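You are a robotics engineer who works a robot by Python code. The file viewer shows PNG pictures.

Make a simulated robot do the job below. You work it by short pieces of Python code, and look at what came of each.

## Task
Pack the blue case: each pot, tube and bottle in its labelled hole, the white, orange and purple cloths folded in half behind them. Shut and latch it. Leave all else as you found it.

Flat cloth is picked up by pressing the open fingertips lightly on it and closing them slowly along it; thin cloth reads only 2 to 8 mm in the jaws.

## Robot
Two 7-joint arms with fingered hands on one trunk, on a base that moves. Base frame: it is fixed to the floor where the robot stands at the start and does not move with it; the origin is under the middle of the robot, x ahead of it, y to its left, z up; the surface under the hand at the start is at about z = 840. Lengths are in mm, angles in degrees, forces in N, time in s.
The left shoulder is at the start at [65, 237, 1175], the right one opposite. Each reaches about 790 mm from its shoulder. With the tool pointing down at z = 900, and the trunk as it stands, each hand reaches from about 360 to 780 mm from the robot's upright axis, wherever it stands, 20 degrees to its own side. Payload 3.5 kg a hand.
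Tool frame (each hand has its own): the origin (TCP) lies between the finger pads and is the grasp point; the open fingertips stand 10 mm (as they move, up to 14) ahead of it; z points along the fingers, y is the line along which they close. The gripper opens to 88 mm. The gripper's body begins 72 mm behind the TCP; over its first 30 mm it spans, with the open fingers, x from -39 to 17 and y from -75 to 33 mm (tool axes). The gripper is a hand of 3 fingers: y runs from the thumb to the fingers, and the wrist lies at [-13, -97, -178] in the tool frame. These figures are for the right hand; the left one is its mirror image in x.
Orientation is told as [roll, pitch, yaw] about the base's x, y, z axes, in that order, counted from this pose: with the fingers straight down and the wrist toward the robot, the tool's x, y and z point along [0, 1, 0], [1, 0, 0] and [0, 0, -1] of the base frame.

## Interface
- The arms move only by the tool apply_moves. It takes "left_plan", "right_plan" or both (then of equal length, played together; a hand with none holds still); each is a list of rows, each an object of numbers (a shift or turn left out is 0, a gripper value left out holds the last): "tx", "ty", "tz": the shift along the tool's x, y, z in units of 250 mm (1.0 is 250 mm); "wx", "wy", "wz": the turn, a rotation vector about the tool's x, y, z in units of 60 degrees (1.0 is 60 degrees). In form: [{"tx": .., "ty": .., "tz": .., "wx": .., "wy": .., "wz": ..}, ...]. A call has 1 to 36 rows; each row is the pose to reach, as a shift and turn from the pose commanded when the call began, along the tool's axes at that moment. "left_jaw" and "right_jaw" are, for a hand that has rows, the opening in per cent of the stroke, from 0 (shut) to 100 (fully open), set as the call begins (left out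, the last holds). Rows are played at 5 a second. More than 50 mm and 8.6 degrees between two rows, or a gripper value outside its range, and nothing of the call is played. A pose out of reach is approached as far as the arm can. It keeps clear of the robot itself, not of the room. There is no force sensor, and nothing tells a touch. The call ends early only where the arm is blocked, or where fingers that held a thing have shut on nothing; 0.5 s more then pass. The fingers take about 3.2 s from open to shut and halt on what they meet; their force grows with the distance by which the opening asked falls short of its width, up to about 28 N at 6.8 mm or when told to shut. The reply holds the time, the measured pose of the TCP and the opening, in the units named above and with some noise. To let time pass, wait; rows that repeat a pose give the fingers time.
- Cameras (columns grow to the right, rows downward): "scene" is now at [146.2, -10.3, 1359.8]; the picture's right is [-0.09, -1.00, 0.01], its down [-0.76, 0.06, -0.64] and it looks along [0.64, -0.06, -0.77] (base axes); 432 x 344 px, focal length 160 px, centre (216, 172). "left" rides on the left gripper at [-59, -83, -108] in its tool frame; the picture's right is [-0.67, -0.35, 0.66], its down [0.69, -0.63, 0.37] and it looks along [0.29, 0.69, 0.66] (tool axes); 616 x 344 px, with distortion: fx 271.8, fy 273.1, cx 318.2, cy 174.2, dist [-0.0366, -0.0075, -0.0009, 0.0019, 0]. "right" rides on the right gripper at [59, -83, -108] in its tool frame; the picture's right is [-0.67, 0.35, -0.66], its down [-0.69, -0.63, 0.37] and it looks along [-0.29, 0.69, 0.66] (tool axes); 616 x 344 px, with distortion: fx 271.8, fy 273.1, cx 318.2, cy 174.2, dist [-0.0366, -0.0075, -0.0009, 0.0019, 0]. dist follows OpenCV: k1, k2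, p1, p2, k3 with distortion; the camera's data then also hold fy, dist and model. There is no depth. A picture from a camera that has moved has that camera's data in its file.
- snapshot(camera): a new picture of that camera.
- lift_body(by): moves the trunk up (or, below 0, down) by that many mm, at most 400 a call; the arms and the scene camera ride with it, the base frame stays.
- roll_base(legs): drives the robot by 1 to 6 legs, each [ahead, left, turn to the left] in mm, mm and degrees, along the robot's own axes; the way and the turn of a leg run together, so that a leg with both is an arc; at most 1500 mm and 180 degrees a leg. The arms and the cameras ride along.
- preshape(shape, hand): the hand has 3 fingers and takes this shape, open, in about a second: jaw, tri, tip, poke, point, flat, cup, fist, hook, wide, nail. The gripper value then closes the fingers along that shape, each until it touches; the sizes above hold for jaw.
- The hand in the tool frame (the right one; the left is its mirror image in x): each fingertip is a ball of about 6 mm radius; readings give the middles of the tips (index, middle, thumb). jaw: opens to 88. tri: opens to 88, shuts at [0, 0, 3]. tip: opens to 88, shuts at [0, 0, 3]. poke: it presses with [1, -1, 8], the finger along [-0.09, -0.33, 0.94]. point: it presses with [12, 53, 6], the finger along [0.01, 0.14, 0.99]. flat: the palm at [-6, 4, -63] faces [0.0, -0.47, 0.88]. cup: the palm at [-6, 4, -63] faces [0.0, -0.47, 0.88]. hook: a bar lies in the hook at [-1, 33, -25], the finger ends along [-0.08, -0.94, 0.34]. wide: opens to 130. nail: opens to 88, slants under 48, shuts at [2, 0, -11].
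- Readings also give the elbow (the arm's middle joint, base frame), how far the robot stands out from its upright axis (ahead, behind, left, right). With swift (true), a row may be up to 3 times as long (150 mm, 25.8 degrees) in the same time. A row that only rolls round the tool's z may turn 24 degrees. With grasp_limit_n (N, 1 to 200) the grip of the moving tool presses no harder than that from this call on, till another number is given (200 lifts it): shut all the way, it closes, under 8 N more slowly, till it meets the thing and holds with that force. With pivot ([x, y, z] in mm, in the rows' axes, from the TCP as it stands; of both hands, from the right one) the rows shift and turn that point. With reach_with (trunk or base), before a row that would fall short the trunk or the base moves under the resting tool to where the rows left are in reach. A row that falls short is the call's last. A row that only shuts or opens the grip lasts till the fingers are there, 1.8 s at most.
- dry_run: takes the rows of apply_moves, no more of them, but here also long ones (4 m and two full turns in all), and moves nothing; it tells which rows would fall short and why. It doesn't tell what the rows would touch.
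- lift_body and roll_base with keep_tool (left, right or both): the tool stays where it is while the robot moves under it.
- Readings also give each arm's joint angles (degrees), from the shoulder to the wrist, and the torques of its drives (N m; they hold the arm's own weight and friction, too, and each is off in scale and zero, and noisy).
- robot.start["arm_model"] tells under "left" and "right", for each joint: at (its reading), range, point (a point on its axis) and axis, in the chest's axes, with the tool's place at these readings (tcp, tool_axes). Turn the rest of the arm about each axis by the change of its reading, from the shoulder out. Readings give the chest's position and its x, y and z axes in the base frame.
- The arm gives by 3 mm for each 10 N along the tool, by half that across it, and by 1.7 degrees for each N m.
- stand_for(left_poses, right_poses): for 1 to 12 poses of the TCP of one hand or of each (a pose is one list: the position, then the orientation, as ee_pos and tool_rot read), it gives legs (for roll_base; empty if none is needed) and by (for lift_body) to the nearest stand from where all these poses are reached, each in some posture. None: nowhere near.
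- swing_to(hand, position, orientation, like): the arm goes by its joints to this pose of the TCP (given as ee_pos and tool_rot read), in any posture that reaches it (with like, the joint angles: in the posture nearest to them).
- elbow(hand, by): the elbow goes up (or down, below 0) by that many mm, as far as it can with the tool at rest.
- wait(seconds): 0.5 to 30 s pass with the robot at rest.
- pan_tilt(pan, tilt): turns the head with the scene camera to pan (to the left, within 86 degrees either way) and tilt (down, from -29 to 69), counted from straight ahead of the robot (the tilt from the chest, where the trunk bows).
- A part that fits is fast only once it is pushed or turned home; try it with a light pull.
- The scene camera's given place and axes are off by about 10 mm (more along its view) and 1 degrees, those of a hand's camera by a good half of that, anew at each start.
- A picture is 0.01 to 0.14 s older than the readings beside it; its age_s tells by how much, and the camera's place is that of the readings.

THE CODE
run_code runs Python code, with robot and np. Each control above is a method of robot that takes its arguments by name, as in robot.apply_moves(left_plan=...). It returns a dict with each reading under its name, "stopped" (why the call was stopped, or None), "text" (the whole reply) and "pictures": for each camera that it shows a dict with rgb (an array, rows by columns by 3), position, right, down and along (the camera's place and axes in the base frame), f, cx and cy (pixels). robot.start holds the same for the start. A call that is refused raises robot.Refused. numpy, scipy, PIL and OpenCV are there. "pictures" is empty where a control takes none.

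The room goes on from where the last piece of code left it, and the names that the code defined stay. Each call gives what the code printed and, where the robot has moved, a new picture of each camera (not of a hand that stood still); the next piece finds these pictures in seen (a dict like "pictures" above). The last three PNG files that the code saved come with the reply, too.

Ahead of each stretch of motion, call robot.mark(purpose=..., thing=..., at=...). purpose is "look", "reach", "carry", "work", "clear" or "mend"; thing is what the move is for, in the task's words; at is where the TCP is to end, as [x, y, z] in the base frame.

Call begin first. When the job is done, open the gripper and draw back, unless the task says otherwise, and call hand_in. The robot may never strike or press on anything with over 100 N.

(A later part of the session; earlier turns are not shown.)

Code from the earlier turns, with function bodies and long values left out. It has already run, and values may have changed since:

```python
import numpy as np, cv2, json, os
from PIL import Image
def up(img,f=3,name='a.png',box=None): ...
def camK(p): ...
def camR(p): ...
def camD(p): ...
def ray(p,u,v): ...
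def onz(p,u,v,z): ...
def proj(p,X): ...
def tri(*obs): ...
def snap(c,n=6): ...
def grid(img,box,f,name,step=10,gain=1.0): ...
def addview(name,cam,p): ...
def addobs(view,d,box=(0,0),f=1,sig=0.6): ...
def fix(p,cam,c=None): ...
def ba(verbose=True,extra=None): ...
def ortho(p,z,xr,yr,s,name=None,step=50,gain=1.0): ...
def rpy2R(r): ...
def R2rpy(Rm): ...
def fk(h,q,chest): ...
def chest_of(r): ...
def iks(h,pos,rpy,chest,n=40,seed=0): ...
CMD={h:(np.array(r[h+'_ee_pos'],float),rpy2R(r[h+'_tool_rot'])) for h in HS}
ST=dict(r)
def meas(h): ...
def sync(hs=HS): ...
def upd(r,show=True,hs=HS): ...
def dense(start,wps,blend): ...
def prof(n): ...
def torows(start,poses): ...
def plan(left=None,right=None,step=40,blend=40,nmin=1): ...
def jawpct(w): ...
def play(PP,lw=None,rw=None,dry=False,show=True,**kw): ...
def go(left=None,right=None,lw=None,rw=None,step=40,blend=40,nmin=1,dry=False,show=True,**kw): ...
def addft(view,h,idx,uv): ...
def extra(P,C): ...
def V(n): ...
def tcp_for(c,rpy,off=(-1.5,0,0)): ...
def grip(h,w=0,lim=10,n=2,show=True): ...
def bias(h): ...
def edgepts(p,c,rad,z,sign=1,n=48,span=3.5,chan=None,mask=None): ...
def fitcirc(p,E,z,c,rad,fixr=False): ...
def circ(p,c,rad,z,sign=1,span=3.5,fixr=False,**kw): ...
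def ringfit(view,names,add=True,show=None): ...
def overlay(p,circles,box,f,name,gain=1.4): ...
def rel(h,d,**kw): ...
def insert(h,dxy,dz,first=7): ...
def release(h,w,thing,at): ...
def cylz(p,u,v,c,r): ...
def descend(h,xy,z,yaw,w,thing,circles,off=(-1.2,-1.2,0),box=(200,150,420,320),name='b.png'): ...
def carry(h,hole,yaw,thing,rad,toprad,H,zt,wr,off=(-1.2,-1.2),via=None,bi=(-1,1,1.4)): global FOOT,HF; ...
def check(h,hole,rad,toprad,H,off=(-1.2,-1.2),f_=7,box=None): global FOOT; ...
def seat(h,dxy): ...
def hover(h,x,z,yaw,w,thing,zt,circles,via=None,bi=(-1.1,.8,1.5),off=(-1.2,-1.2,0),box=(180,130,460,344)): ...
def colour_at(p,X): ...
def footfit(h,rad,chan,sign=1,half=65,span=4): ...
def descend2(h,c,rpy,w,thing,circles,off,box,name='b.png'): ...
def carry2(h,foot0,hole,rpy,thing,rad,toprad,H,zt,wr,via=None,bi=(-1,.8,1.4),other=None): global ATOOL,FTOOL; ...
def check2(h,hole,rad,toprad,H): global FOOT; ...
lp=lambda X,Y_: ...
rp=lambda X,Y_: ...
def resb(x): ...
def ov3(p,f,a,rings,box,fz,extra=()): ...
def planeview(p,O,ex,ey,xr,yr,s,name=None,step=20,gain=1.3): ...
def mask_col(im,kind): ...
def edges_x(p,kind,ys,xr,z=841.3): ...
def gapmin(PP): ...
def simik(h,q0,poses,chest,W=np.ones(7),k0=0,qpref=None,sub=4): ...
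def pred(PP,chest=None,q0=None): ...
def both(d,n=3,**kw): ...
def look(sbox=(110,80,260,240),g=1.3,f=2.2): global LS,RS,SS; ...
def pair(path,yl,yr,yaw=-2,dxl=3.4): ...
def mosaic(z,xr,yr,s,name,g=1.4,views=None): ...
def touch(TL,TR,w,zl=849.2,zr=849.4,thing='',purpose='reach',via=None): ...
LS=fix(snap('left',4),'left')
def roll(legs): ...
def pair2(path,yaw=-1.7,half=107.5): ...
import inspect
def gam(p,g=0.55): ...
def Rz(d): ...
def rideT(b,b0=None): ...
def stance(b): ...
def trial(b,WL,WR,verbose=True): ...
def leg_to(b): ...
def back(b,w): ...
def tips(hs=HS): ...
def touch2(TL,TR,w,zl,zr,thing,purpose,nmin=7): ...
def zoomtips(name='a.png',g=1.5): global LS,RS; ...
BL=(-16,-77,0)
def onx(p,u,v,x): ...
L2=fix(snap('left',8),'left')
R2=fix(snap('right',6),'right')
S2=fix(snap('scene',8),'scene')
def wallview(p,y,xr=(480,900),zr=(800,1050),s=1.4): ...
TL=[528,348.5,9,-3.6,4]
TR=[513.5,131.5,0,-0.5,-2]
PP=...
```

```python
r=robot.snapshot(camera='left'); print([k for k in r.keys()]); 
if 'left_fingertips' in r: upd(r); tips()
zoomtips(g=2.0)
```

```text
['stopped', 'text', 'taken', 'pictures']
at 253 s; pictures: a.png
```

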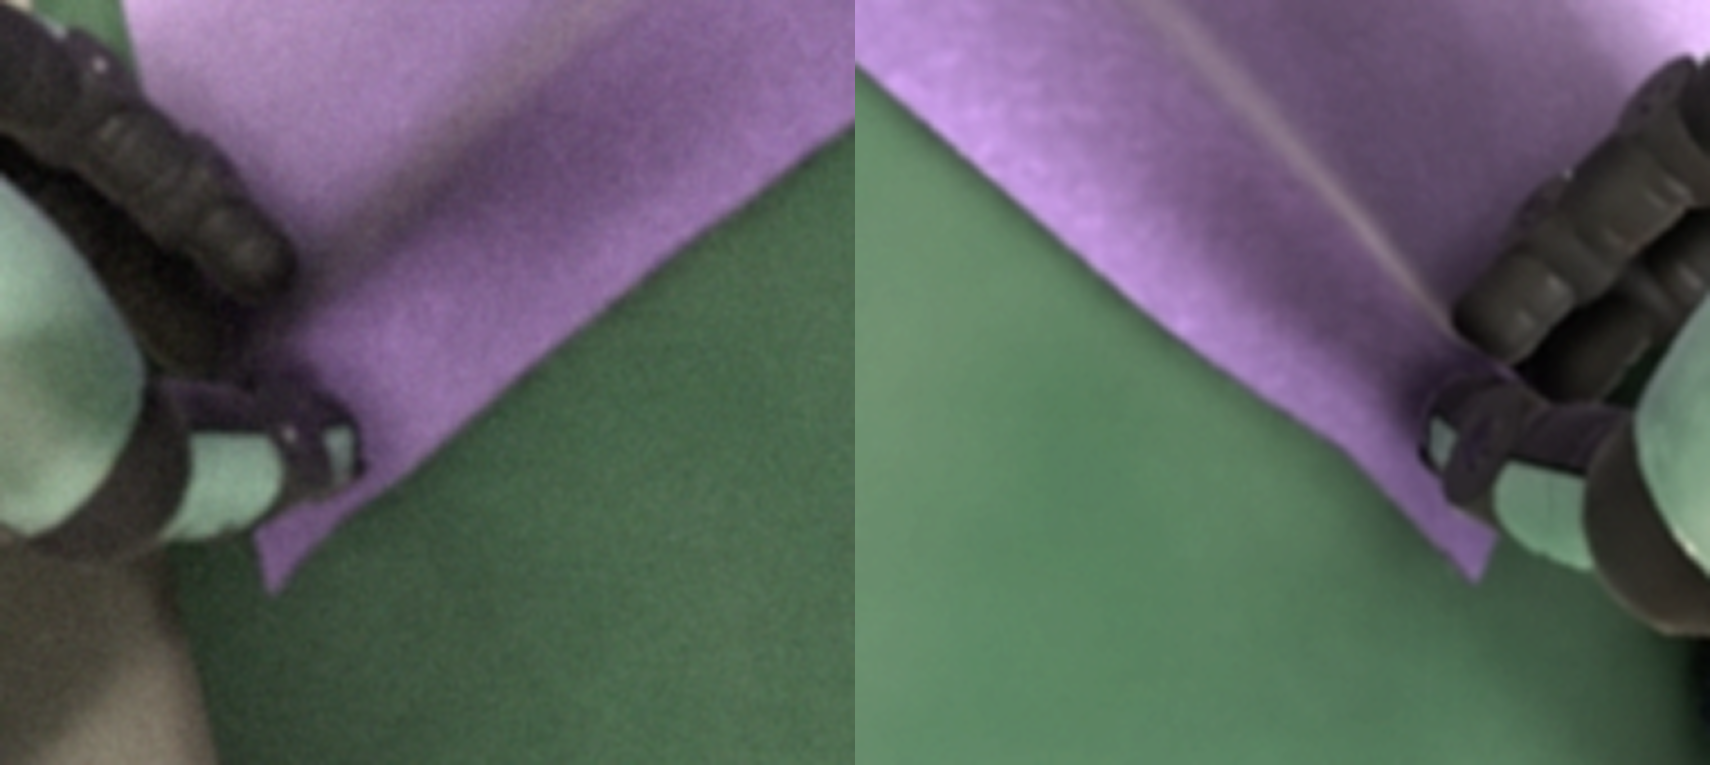

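```python
play({'left':[(CMD['left'][0]-[0,0,.2],rpy2R([8,0,4]))]},show=False); tips(('left',))
PP={'left':[(CMD['left'][0]-[0,0,.5],CMD['left'][1])]*6,'right':[(CMD['right'][0]-[0,0,.8],rpy2R([0,-2,-2]))]*6}
play(PP,lw=0,rw=0,grasp_limit_n=7); tips(); zoomtips(g=2.0)
```

```text
tips left [[-4.7, 12.5, 2.4], [9.4, 12.6, 3.6], [0.2, -14.0, 2.0]] [[541.7, 344.0, 847.5], [540.8, 358.1, 848.3], [514.9, 347.0, 848.5]] tq [14.24, 3.92, 2.97, 2.57]
t 255.5 stopped None ["left joints allow a turn about the tool's z of: [10.0, -50.0]", "right joints allow a turn about the tool's z of: [20.0, -110.0]"] base [-40.1, -140.8, 25.1] chest [-31.0, -137.2, 1168.5] out [760.0, 260.0, 360.0, 310.0]
  left [528.9, 346.8, 852.3] [8.0, -0.4, 3.8] w 0.0 elb [152.0, 264.0, 1072.0] q [70, 26, -43, 36, 67, -55, 10] err [ 0.9 -1.7  3.6]
  right [512.7, 130.1, 849.9] [-0.1, -2.0, -1.8] w 9.2 elb [329.0, -157.0, 1037.0] q [70, 3, -50, 53, 43, -103, 114] err [-0.8 -1.4  1.4]
 tips left [[-5.2, 6.3, 3.5], [8.7, 2.5, 5.4], [0.5, -4.8, 3.7]] [[535.5, 342.6, 848.2], [530.8, 356.3, 848.2], [524.1, 347.5, 848.7]] tq [12.47, 3.71, 2.6, 0.57]
 tips right [[5.2, 6.6, 1.6], [-8.5, 8.6, 1.9], [0.7, -4.4, 1.0]] [[519.5, 135.1, 848.5], [521.1, 121.3, 848.3], [508.4, 130.9, 848.7]] tq [13.48, 0.79, 3.06, 2.37]
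at 256 s; pictures: scene, right, left, a.png
```

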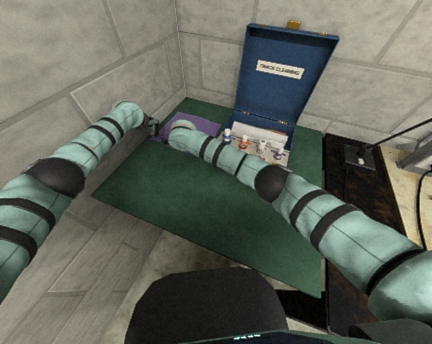

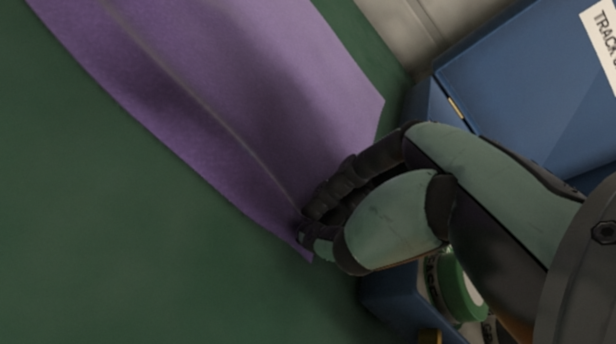

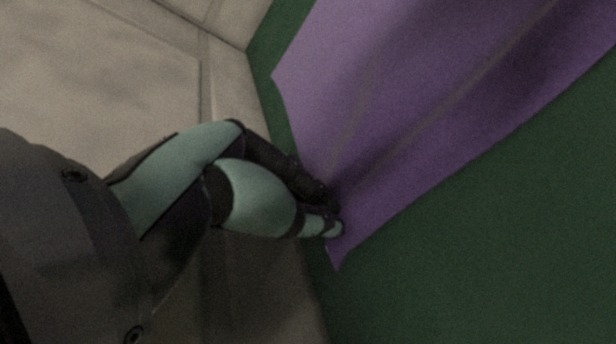

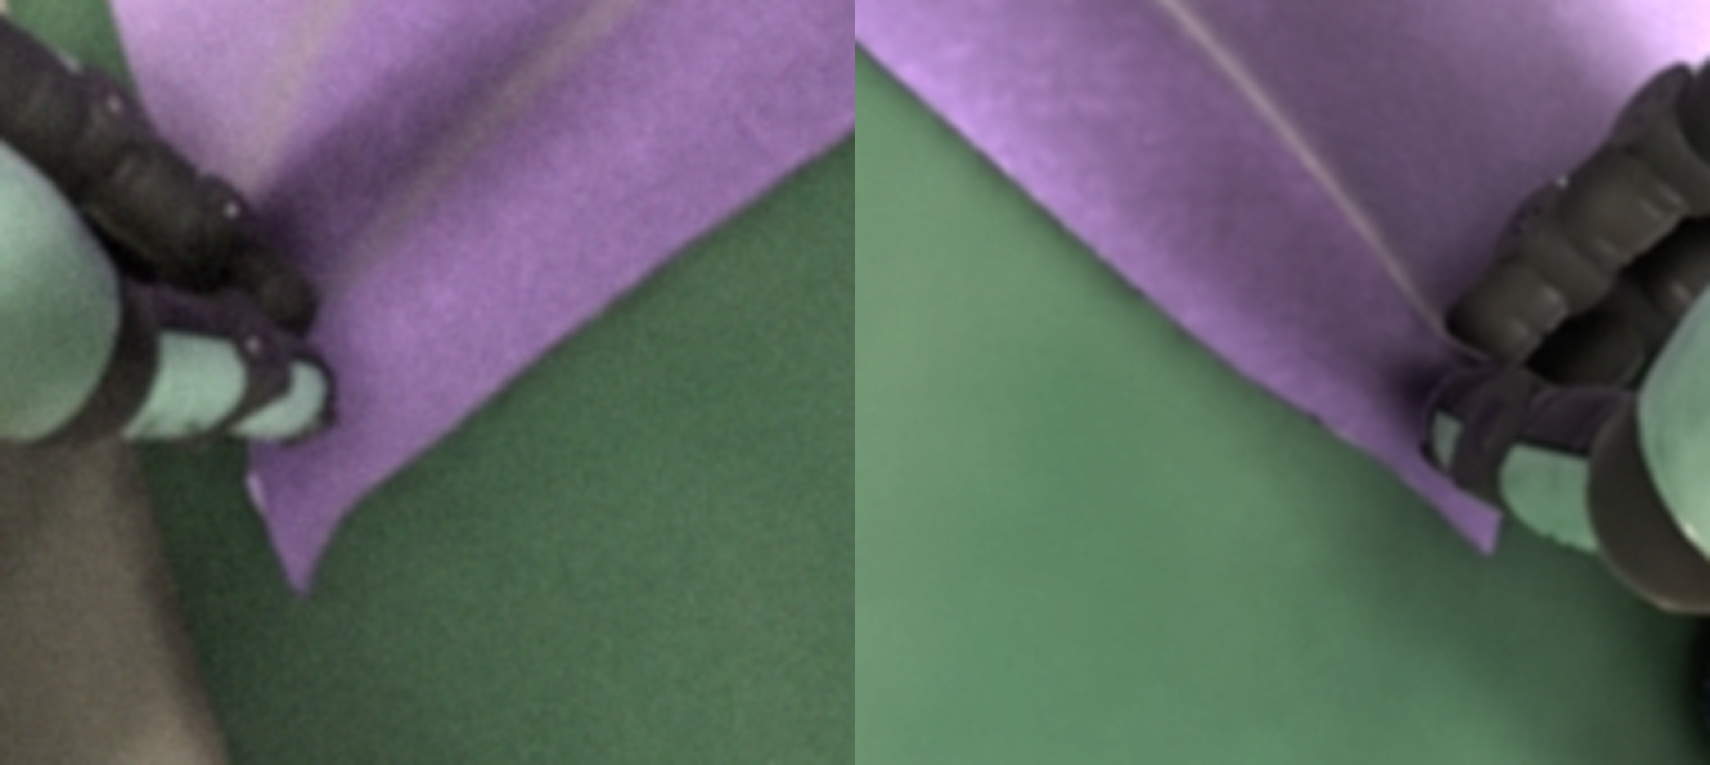

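```python
robot.mark(purpose='carry',thing='purple cloth',at=[528.,347.,872.])
PP={'left':[(CMD['left'][0]+np.array([0,-1,z]),CMD['left'][1]) for z in (4,10,17,23)]}
play(PP); tips(); zoomtips(g=2.0)
ortho(LS,842,(480,580),(280,390),6,'c.png',10,2.0)
```

```text
t 257.8 stopped None ["left joints allow a turn about the tool's z of: [10.0, -60.0]"] base [-40.0, -140.8, 25.1] chest [-30.2, -136.2, 1168.4] out [760.0, 260.0, 370.0, 310.0]
  left [526.8, 347.4, 872.0] [8.0, -0.2, 3.9] w 0.0 elb [145.0, 275.0, 1075.0] q [70, 28, -43, 42, 67, -60, 15] err [-1.2 -0.1  0.3]
 tips left [[-5.2, 6.3, 3.5], [9.2, 0.9, 3.7], [0.5, -1.5, 1.7]] [[533.4, 343.2, 867.8], [527.1, 357.1, 869.6], [525.3, 348.0, 870.4]] tq [16.37, 5.22, 4.13, 2.18]
 tips right [[5.2, 6.6, 1.6], [-9.3, 7.4, 2.4], [-0.3, -4.6, 1.6]] [[519.8, 135.5, 848.6], [520.2, 121.0, 847.9], [508.4, 130.3, 848.2]] tq [13.39, 0.88, 3.12, 2.74]
at 258 s; pictures: scene, left, a.png, c.png
```

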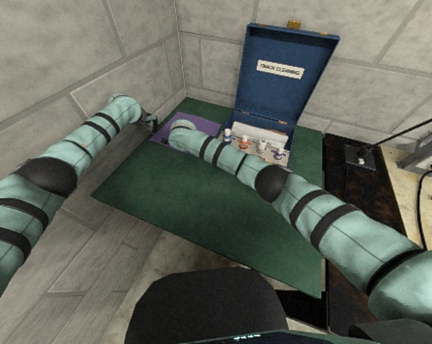

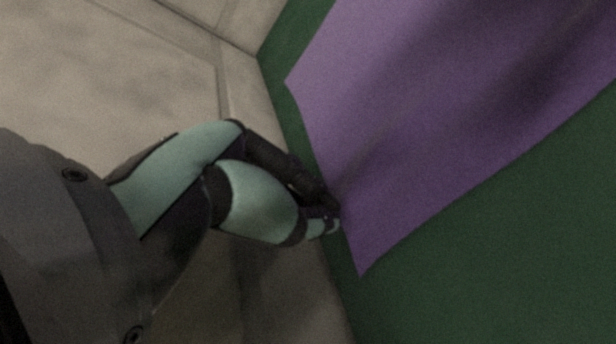

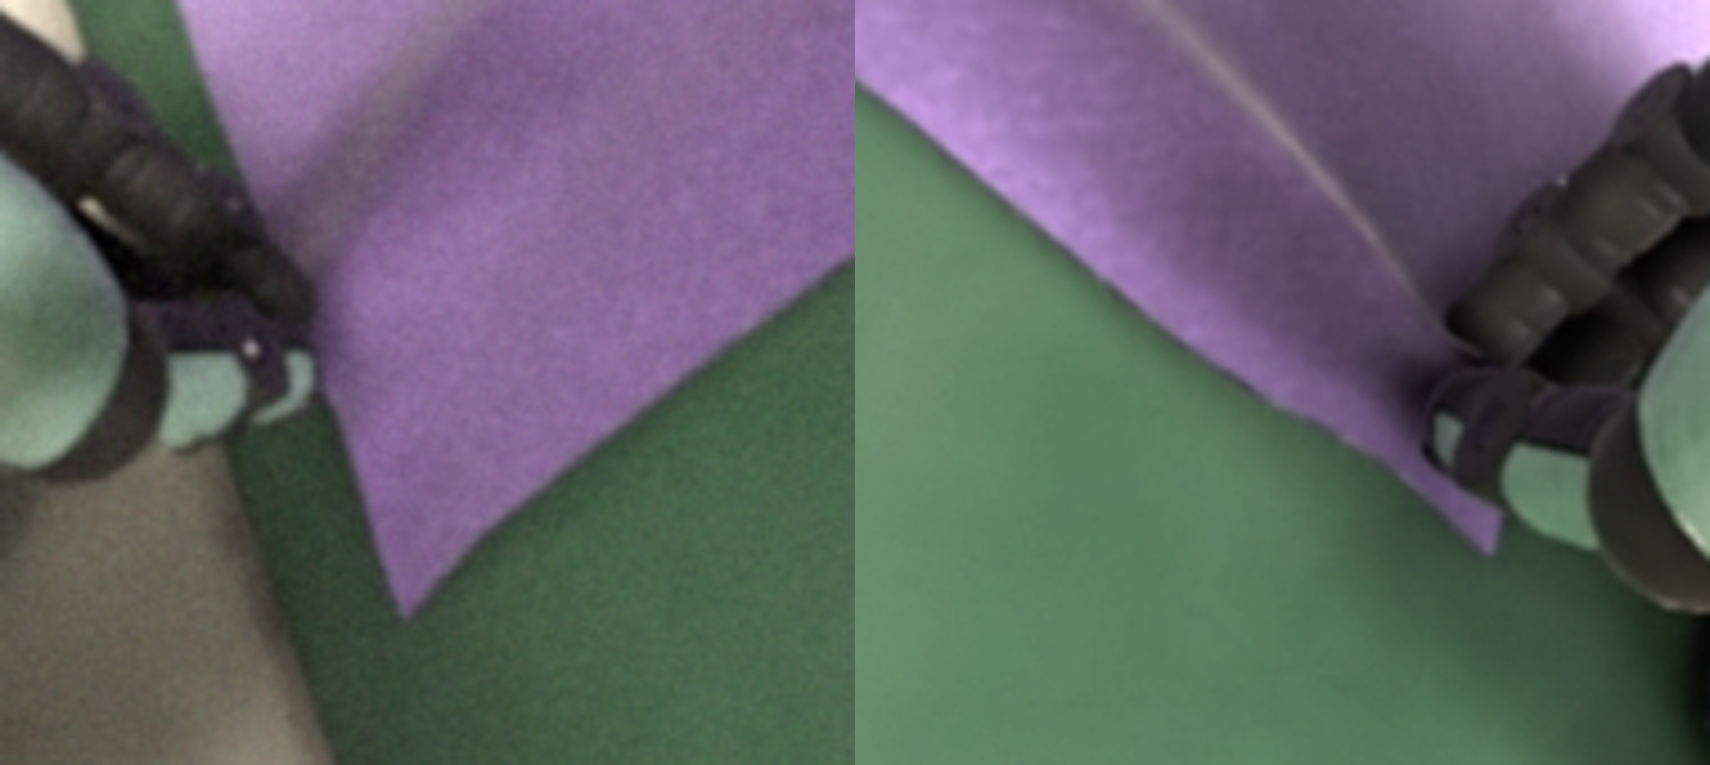

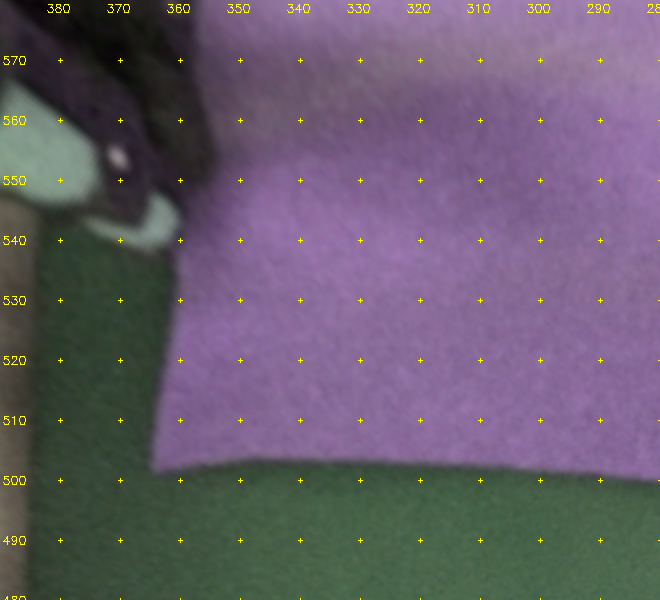

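```python
robot.mark(purpose='mend',thing='purple cloth',at=[497.,111.,855.])
PP=plan([[523,331,872,0,-2.6,5]],[[510,128,854,0,-2,-2],[496,111,855,0,-2,-2]],step=10,blend=5,nmin=8)
pred(PP); print(gapmin(PP)); print('wrist y',[round(float((p+Rm@[13,-97,-178])[1])) for p,Rm in PP['left']])
play(PP,lw=37); tips(); zoomtips(g=2.0)
mosaic(842,(450,600),(80,390),3,'c.png',g=1.8)
```

```text
pred left elbow ymax 287 ymin 276 zmin 1063 end [ 132.  287. 1063.] [ 67.  30. -40.  47.  72. -59.  16.] maxerr 0.0
 pred right elbow ymax -154 ymin -178 zmin 1016 end [ 332. -178. 1016.] [  64.    6.  -48.   65.   45. -112.  118.] maxerr 0.0
[32. 33. 36. 39. 43. 46. 48. 49.]
wrist y [329, 330, 331, 332, 333, 334, 335, 335]
t 260.0 stopped None ["left joints allow a turn about the tool's z of: [20.0, -70.0]", "right joints allow a turn about the tool's z of: [40.0, -130.0]"] base [-40.1, -140.8, 25.1] chest [-29.7, -136.0, 1167.7] out [760.0, 260.0, 390.0, 300.0]
  left [522.1, 330.3, 872.4] [0.3, -2.7, 4.9] w 37.2 elb [129.0, 287.0, 1061.0] q [66, 31, -40, 49, 71, -60, 17] err [-0.9 -0.7  0.4]
  right [495.5, 109.9, 856.1] [-0.1, -1.9, -1.8] w 8.4 elb [335.0, -183.0, 1016.0] q [65, 7, -49, 66, 46, -113, 119] err [-0.5 -1.1  1.1]
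 tips left [[-5.6, 24.4, 3.7], [9.0, 24.4, 3.1], [-0.1, -24.5, 2.1]] [[547.0, 326.8, 869.8], [545.8, 341.4, 870.5], [497.8, 328.1, 869.1]] tq [15.84, 4.84, 5.1, 2.23]
 tips right [[5.2, 6.6, 1.6], [-9.4, 8.0, 2.2], [-0.3, -4.6, 1.6]] [[502.3, 114.9, 854.7], [503.3, 100.2, 854.2], [490.9, 109.7, 854.3]] tq [14.52, 0.09, 3.79, 3.02]
at 260 s; pictures: scene, right, left, a.png, c.png
```

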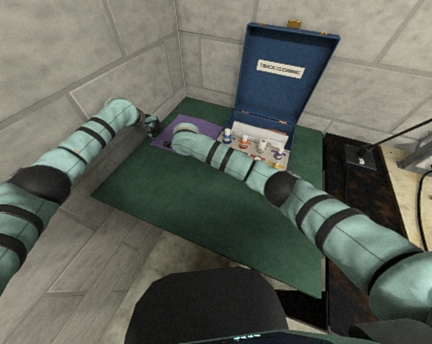

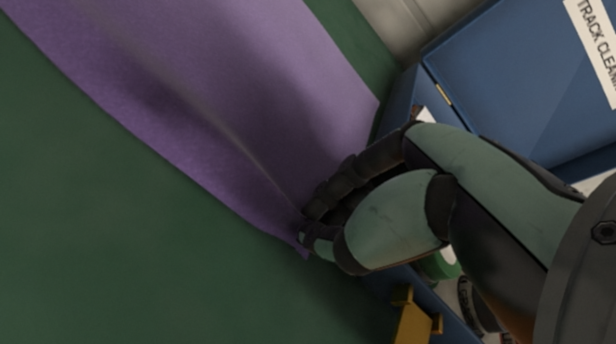

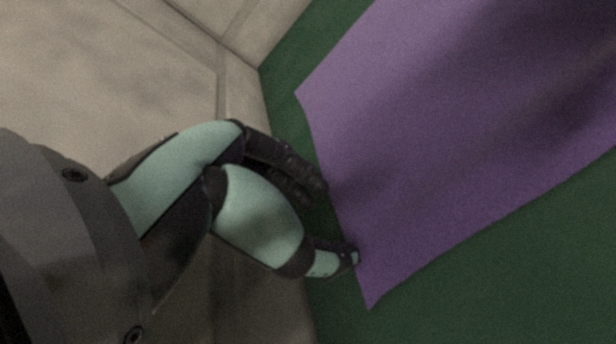

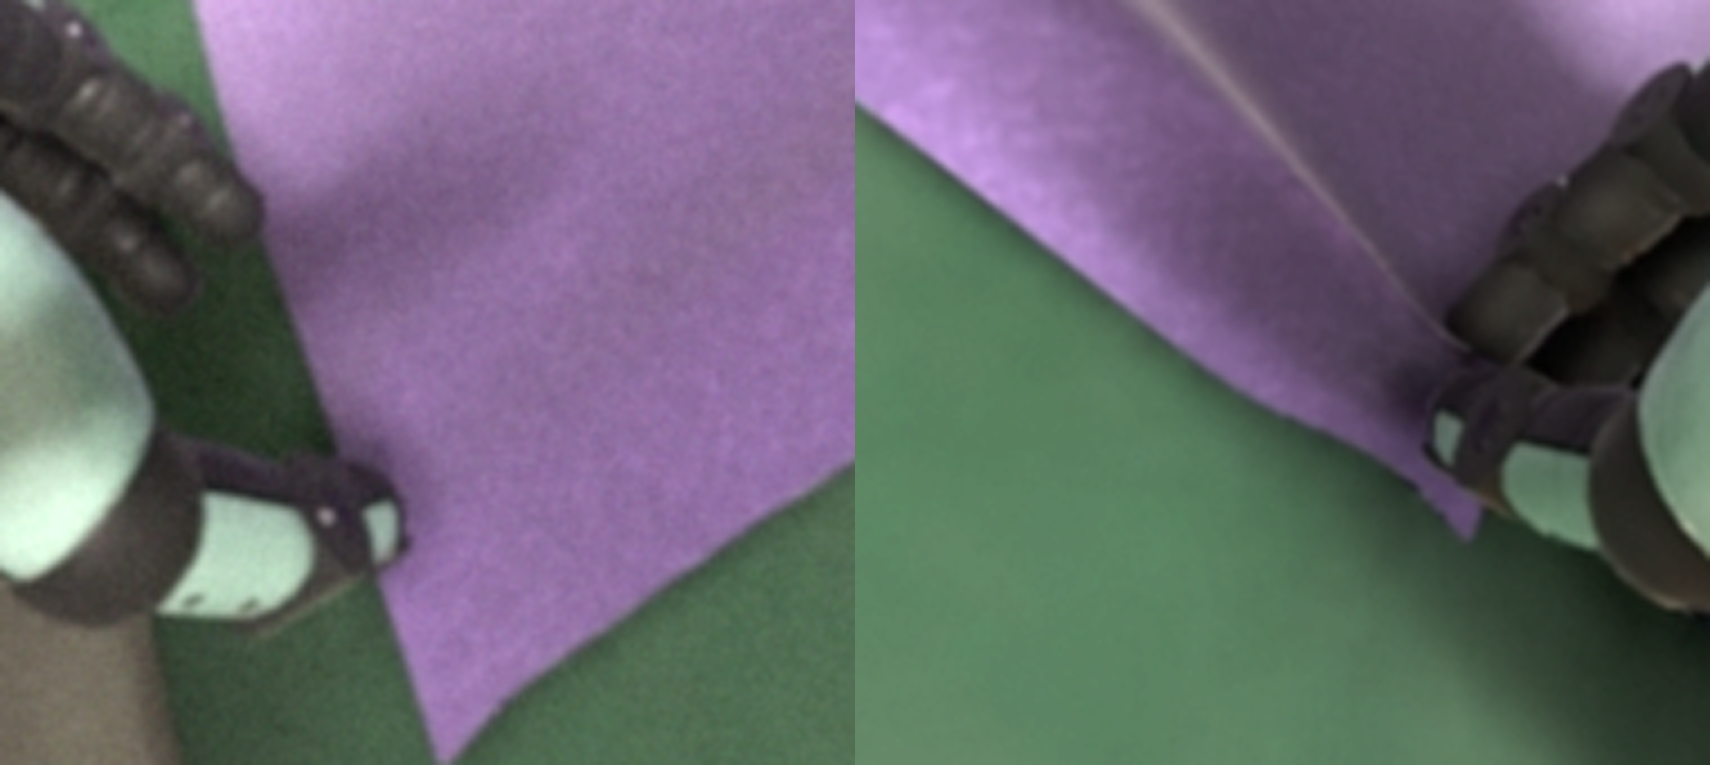

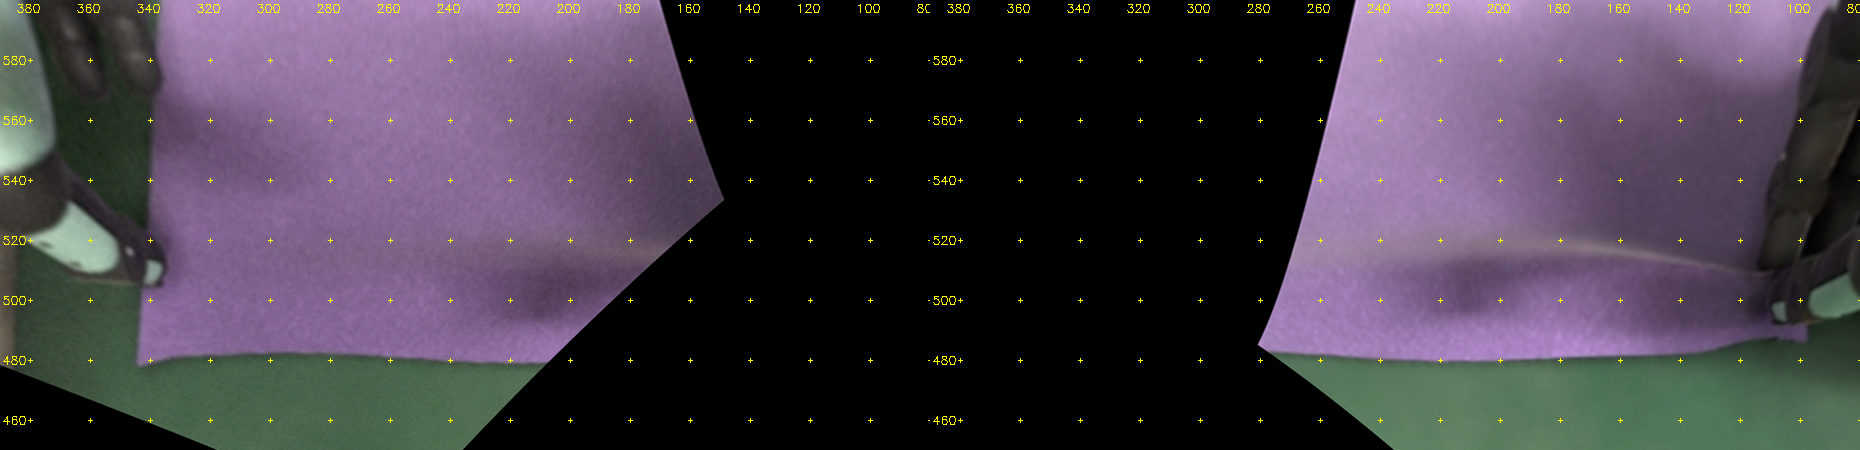

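```python
TL=[511,327.5,0,-2.1,3]
PP=plan([[*TL[:2],859.2,*TL[2:]]],None,step=12)
p,Rm=PP['left'][-1]; PP['left']+=[(p-[0,0,5],Rm),(p-[0,0,9],Rm)]
robot.mark(purpose='mend',thing='purple cloth',at=[511.,327.,850.])
play(PP); tips(('left',))
play({'left':[CMD['left']]},lw=15,grasp_limit_n=7); tips(('left',)); zoomtips(g=2.0)
```

```text
t 261.2 stopped None ["left joints allow a turn about the tool's z of: [20.0, -80.0]"] base [-40.0, -140.8, 25.1] chest [-29.7, -136.1, 1167.7] out [750.0, 260.0, 400.0, 300.0]
  left [509.8, 326.8, 850.9] [0.1, -2.2, 3.0] w 37.2 elb [119.0, 290.0, 1048.0] q [63, 31, -40, 51, 71, -58, 15] err [-1.2 -0.7  0.7]
 tips left [[-5.6, 24.4, 3.7], [9.0, 24.4, 3.1], [-0.1, -24.5, 2.1]] [[534.6, 322.5, 848.1], [533.8, 337.1, 848.8], [485.4, 325.4, 847.9]] tq [14.74, 4.72, 4.2, 2.7]
t 262.9 stopped None ["left joints allow a turn about the tool's z of: [20.0, -80.0]"] base [-40.0, -140.8, 25.1] chest [-29.9, -136.0, 1167.7] out [740.0, 260.0, 400.0, 300.0]
  left [510.1, 327.0, 850.8] [0.1, -2.1, 3.0] w 15.2 elb [119.0, 290.0, 1049.0] q [63, 31, -40, 50, 71, -58, 15] err [-0.9 -0.5  0.6]
 tips left [[-4.6, 9.6, 2.1], [9.0, 11.5, 2.4], [-0.3, -7.3, 0.2]] [[520.0, 322.9, 849.0], [521.2, 336.6, 848.8], [502.8, 326.3, 850.3]] tq [15.47, 5.64, 4.6, 2.76]
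at 263 s; pictures: scene, left, a.png
```

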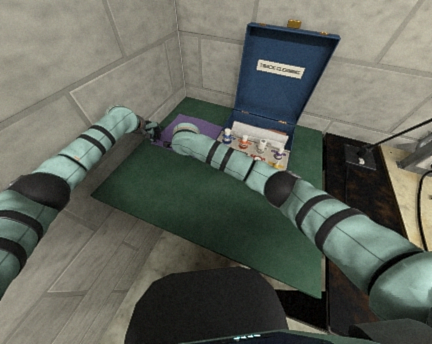

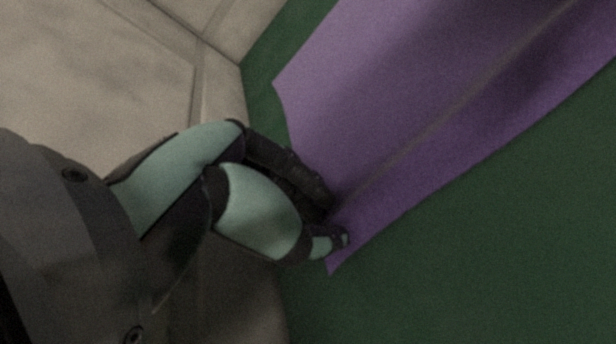

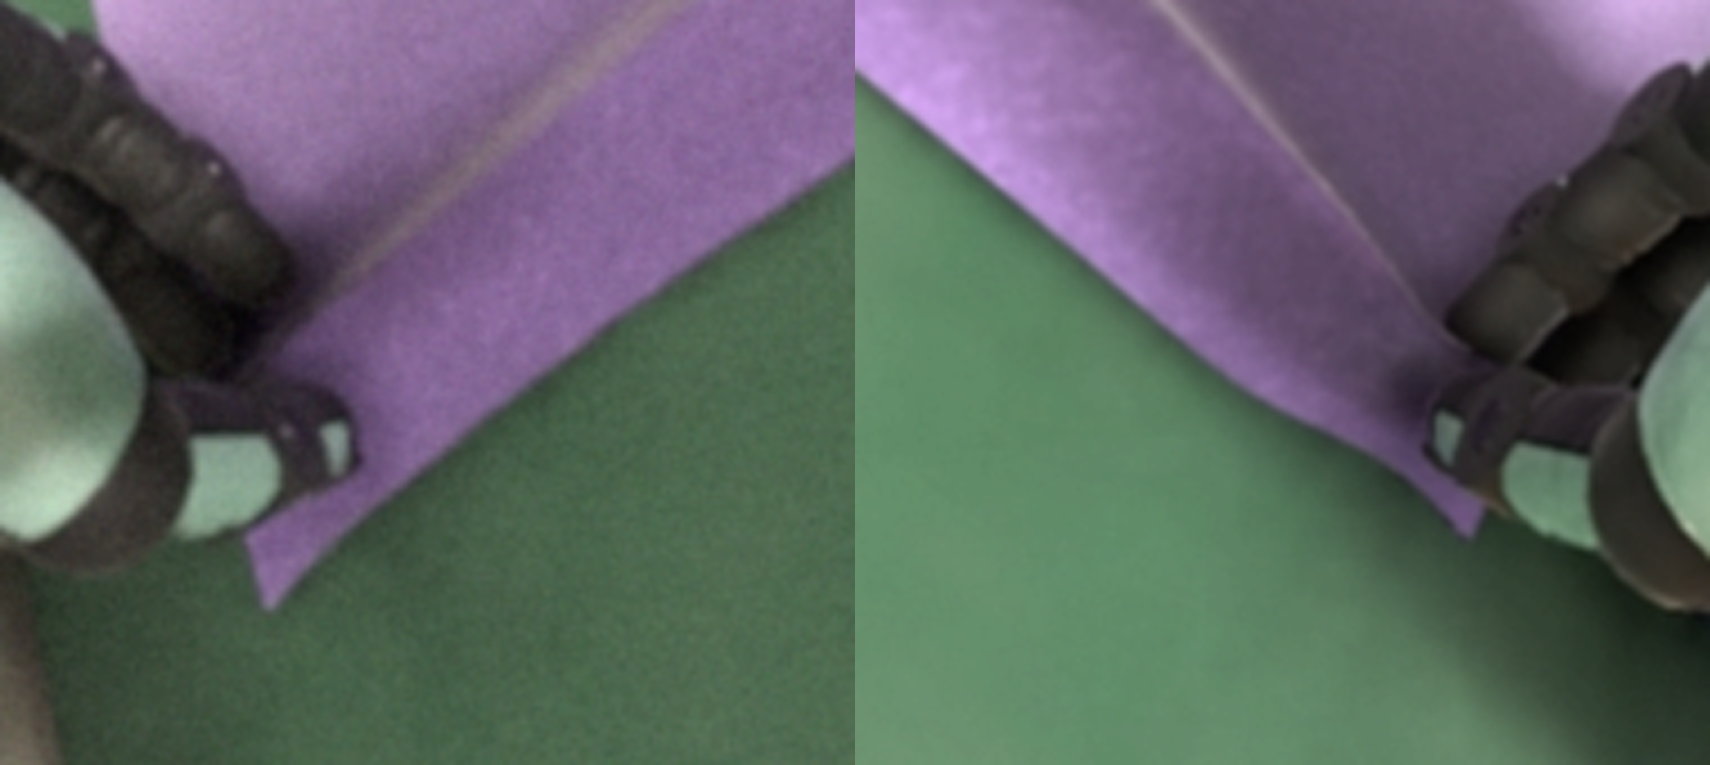

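```python
play({'left':[(CMD['left'][0]-[0,0,1.3],rpy2R([0,-3.6,3]))]*6},lw=0,grasp_limit_n=7); tips(('left',)); zoomtips(g=2.0)
```

```text
t 264.8 stopped None ["left joints allow a turn about the tool's z of: [20.0, -80.0]"] base [-40.0, -140.8, 25.1] chest [-30.6, -136.7, 1167.7] out [730.0, 260.0, 400.0, 300.0]
  left [510.1, 326.1, 851.5] [0.0, -3.8, 3.0] w 0.0 elb [114.0, 292.0, 1045.0] q [62, 32, -39, 52, 70, -57, 15] err [-0.9 -1.4  2.6]
 tips left [[-4.7, 1.8, 2.8], [9.3, 0.1, 3.2], [0.1, -10.3, 2.8]] [[512.3, 321.5, 848.8], [509.9, 335.4, 848.3], [500.0, 325.7, 848.0]] tq [12.24, 5.09, 3.46, 0.88]
at 265 s; pictures: scene, left, a.png
```

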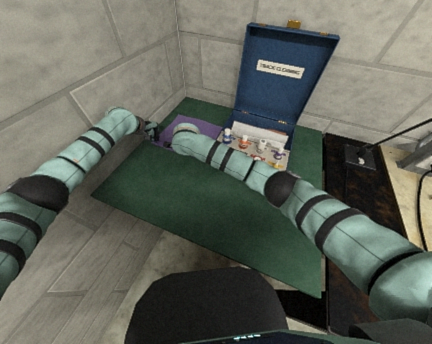

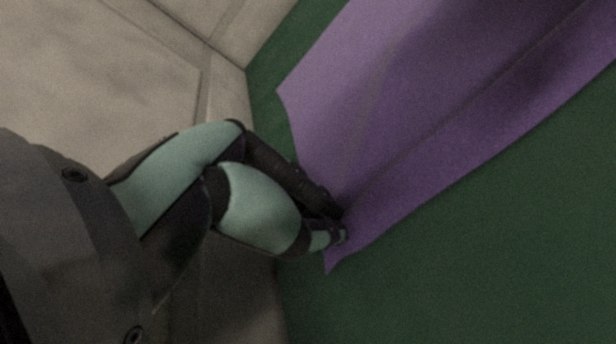

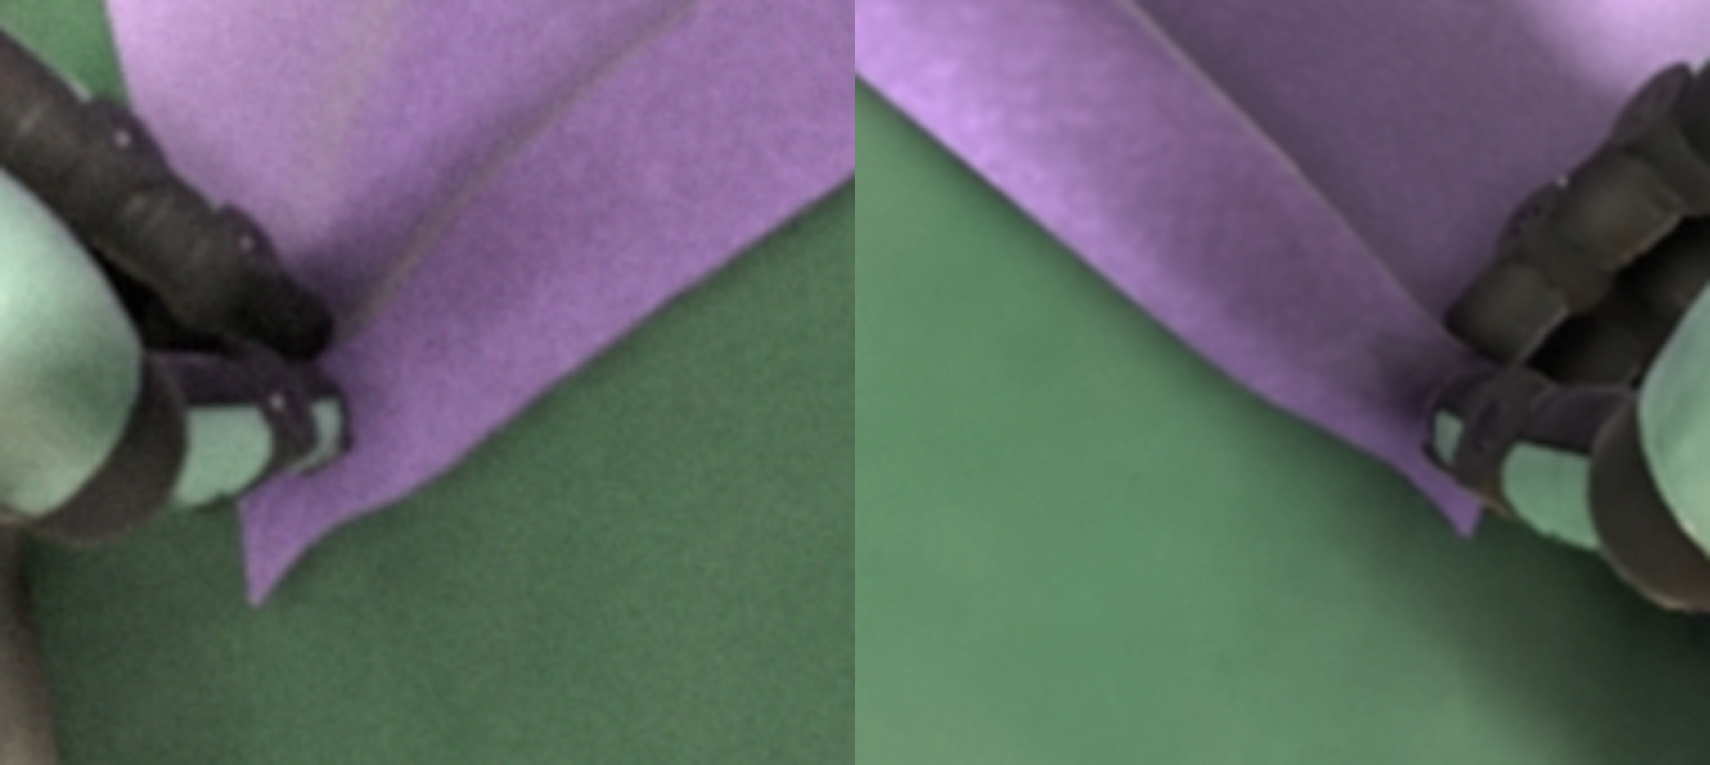

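```python
robot.mark(purpose='carry',thing='purple cloth',at=[507.,217.,886.])
PP={'left':[(CMD['left'][0]+np.array([2,-3,37])*f,CMD['left'][1]) for f in (.08,.2,.42,.7,1)],'right':[(CMD['right'][0]+np.array([6,-1,31])*f,CMD['right'][1]) for f in (0,.08,.32,.65,1)]}
play(PP); tips(); zoomtips(g=2.0)
```

```text
t 266.5 stopped None ["left joints allow a turn about the tool's z of: [30.0, -80.0]", "right joints allow a turn about the tool's z of: [40.0, -130.0]"] base [-40.1, -140.8, 25.1] chest [-30.0, -136.2, 1168.6] out [730.0, 260.0, 410.0, 300.0]
  left [511.9, 323.7, 886.0] [0.0, -3.7, 3.1] w 0.0 elb [114.0, 302.0, 1061.0] q [64, 34, -40, 57, 72, -61, 20] err [-1.1 -0.8  0.1]
  right [501.8, 108.9, 886.2] [-0.1, -1.9, -1.8] w 8.2 elb [340.0, -182.0, 1026.0] q [66, 8, -46, 68, 49, -118, 119] err [-0.2 -1.1  0.2]
 tips left [[-4.7, 1.8, 2.8], [9.4, -2.3, 3.3], [0.5, -9.3, 2.5]] [[514.1, 319.1, 883.3], [509.3, 333.0, 882.6], [502.8, 323.7, 882.9]] tq [15.6, 4.67, 5.54, 2.22]
 tips right [[5.2, 6.6, 1.6], [-9.4, 8.0, 2.2], [-0.3, -4.6, 1.6]] [[508.6, 113.9, 884.8], [509.6, 99.2, 884.3], [497.2, 108.7, 884.4]] tq [14.06, 0.81, 4.13, 3.43]
at 267 s; pictures: scene, right, left, a.png
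```

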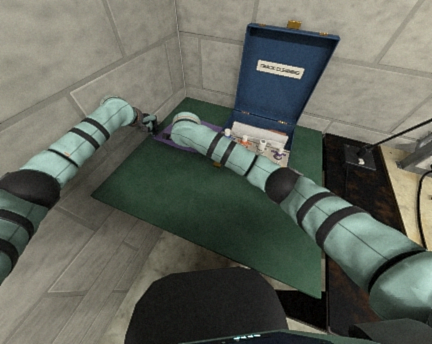

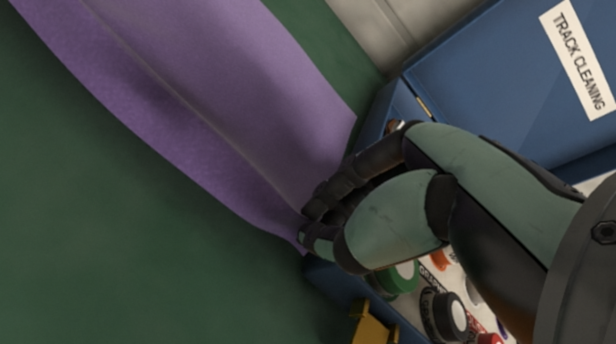

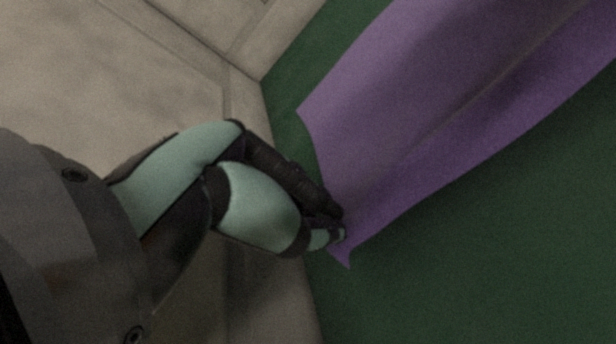

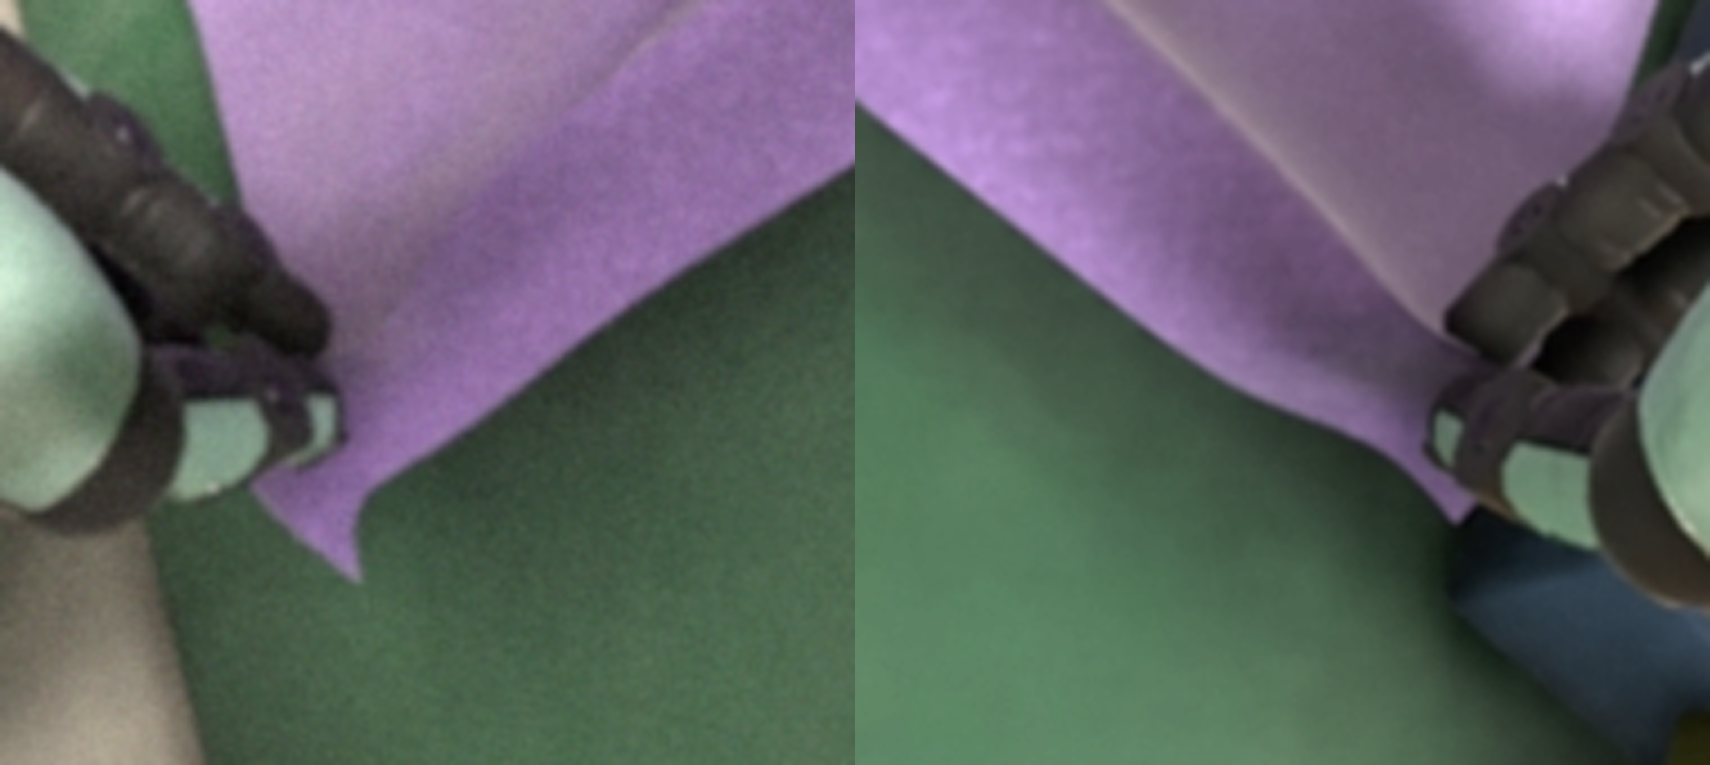

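```python
L,R_=pair2([(660,1192,-25)]); EL=back(BL,L[0]); ER=back(BL,R_[0]); print(np.round(EL),np.round(ER))
for WL,WR in [([[560,318,1040,0,-14,10],[570,305,1180,0,-25,18],EL],[[570,104,1040,0,-14,6],[600,93,1180,0,-25,16],ER]),
              ([[555,318,1040,0,-14,12],[565,305,1192,0,-25,22]],[[575,105,1040,0,-14,8],[615,96,1192,0,-25,20]])]:
    PP=plan(WL,WR,step=26,blend=50); pred(PP); print(gapmin(PP)); print([round(float(np.linalg.norm(a[0]-b[0]))) for a,b in zip(PP['left'],PP['right'])]); play(PP,dry=True)
    print([round(float(x[1][1])) for x in simik('left',ST['left_joint angles'],PP['left'],chest_of(ST))])
```

```text
[ 531.  241. 1192.    0.  -25.   23.] [ 616.   44. 1192.    0.  -25.   23.]
 pred left elbow ymax 308 ymin 300 zmin 1064 end [ 151.  300. 1169.] [ 85.  37. -38.  83.  60. -96.  76.] maxerr 0.0
 pred right elbow ymax -178 ymin -269 zmin 1031 end [ 419. -269. 1157.] [  83.   35.  -33.   85.   59. -103.   79.] maxerr 0.0
[41. 41. 41. 41. 41. 41. 41. 41. 41. 42. 42. 39. 33. 37. 45. 49.]
[215, 214, 214, 214, 214, 214, 214, 213, 213, 213, 213, 209, 203, 206, 212, 215]
['every row is in reach']
[304, 306, 307, 308, 307, 306, 306, 306, 306, 305, 304, 303, 303, 302, 301, 300]
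 pred left elbow ymax 310 ymin 297 zmin 1064 end [ 154.  297. 1181.] [ 88.  37. -37.  66.  59. -80.  58.] maxerr 0.0
 pred right elbow ymax -178 ymin -217 zmin 1031 end [ 406. -217. 1175.] [  89.   27.  -38.   73.   53. -101.   82.] maxerr 0.0
[41. 41. 41. 41. 41. 41. 41. 41. 42. 43. 44. 45. 46. 47. 47.]
[215, 214, 214, 214, 214, 214, 214, 214, 214, 214, 214, 214, 214, 215, 215]
['every row is in reach']
[304, 307, 308, 310, 310, 309, 309, 308, 308, 307, 306, 304, 301, 298, 297]
at 267 s; pictures: scene
```

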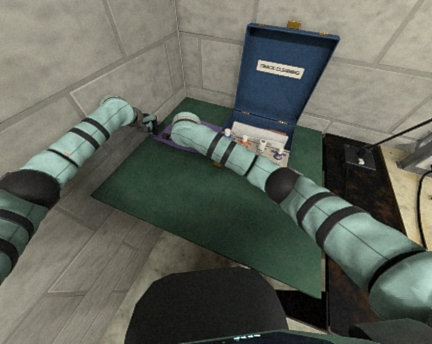

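```python
robot.mark(purpose='carry',thing='purple cloth',at=[590.,200.,1192.])
play(PP); tips()
look(sbox=(100,20,280,200),g=1.5)
```

```text
t 270.8 stopped None ["left joints allow a turn about the tool's z of: [60.0, -70.0]", "right joints allow a turn about the tool's z of: [60.0, -90.0]"] base [-40.1, -140.8, 25.1] chest [-29.5, -136.5, 1168.4] out [760.0, 260.0, 390.0, 340.0]
  left [564.1, 303.4, 1192.9] [0.3, -25.0, 22.0] w 0.0 elb [153.0, 294.0, 1183.0] q [88, 37, -37, 66, 59, -81, 58] err [-0.9 -1.6  0.9]
  right [613.7, 94.2, 1192.6] [0.3, -25.3, 20.0] w 8.2 elb [406.0, -222.0, 1174.0] q [89, 27, -38, 74, 53, -102, 82] err [-1.3 -1.8  0.6]
 tips left [[-4.7, 1.8, 2.8], [9.4, -2.3, 3.3], [0.5, -9.3, 2.5]] [[568.5, 300.1, 1191.1], [559.9, 311.9, 1189.0], [557.1, 301.1, 1186.7]] tq [16.09, 4.5, 5.63, 1.48]
 tips right [[5.9, 8.3, 2.4], [-9.4, 8.0, 2.2], [-0.3, -4.6, 1.6]] [[619.7, 102.7, 1194.0], [624.6, 88.2, 1194.0], [610.5, 92.7, 1189.2]] tq [16.61, 3.67, 4.76, 1.45]
at 271 s; pictures: scene, right, left, a.png, b.png
```

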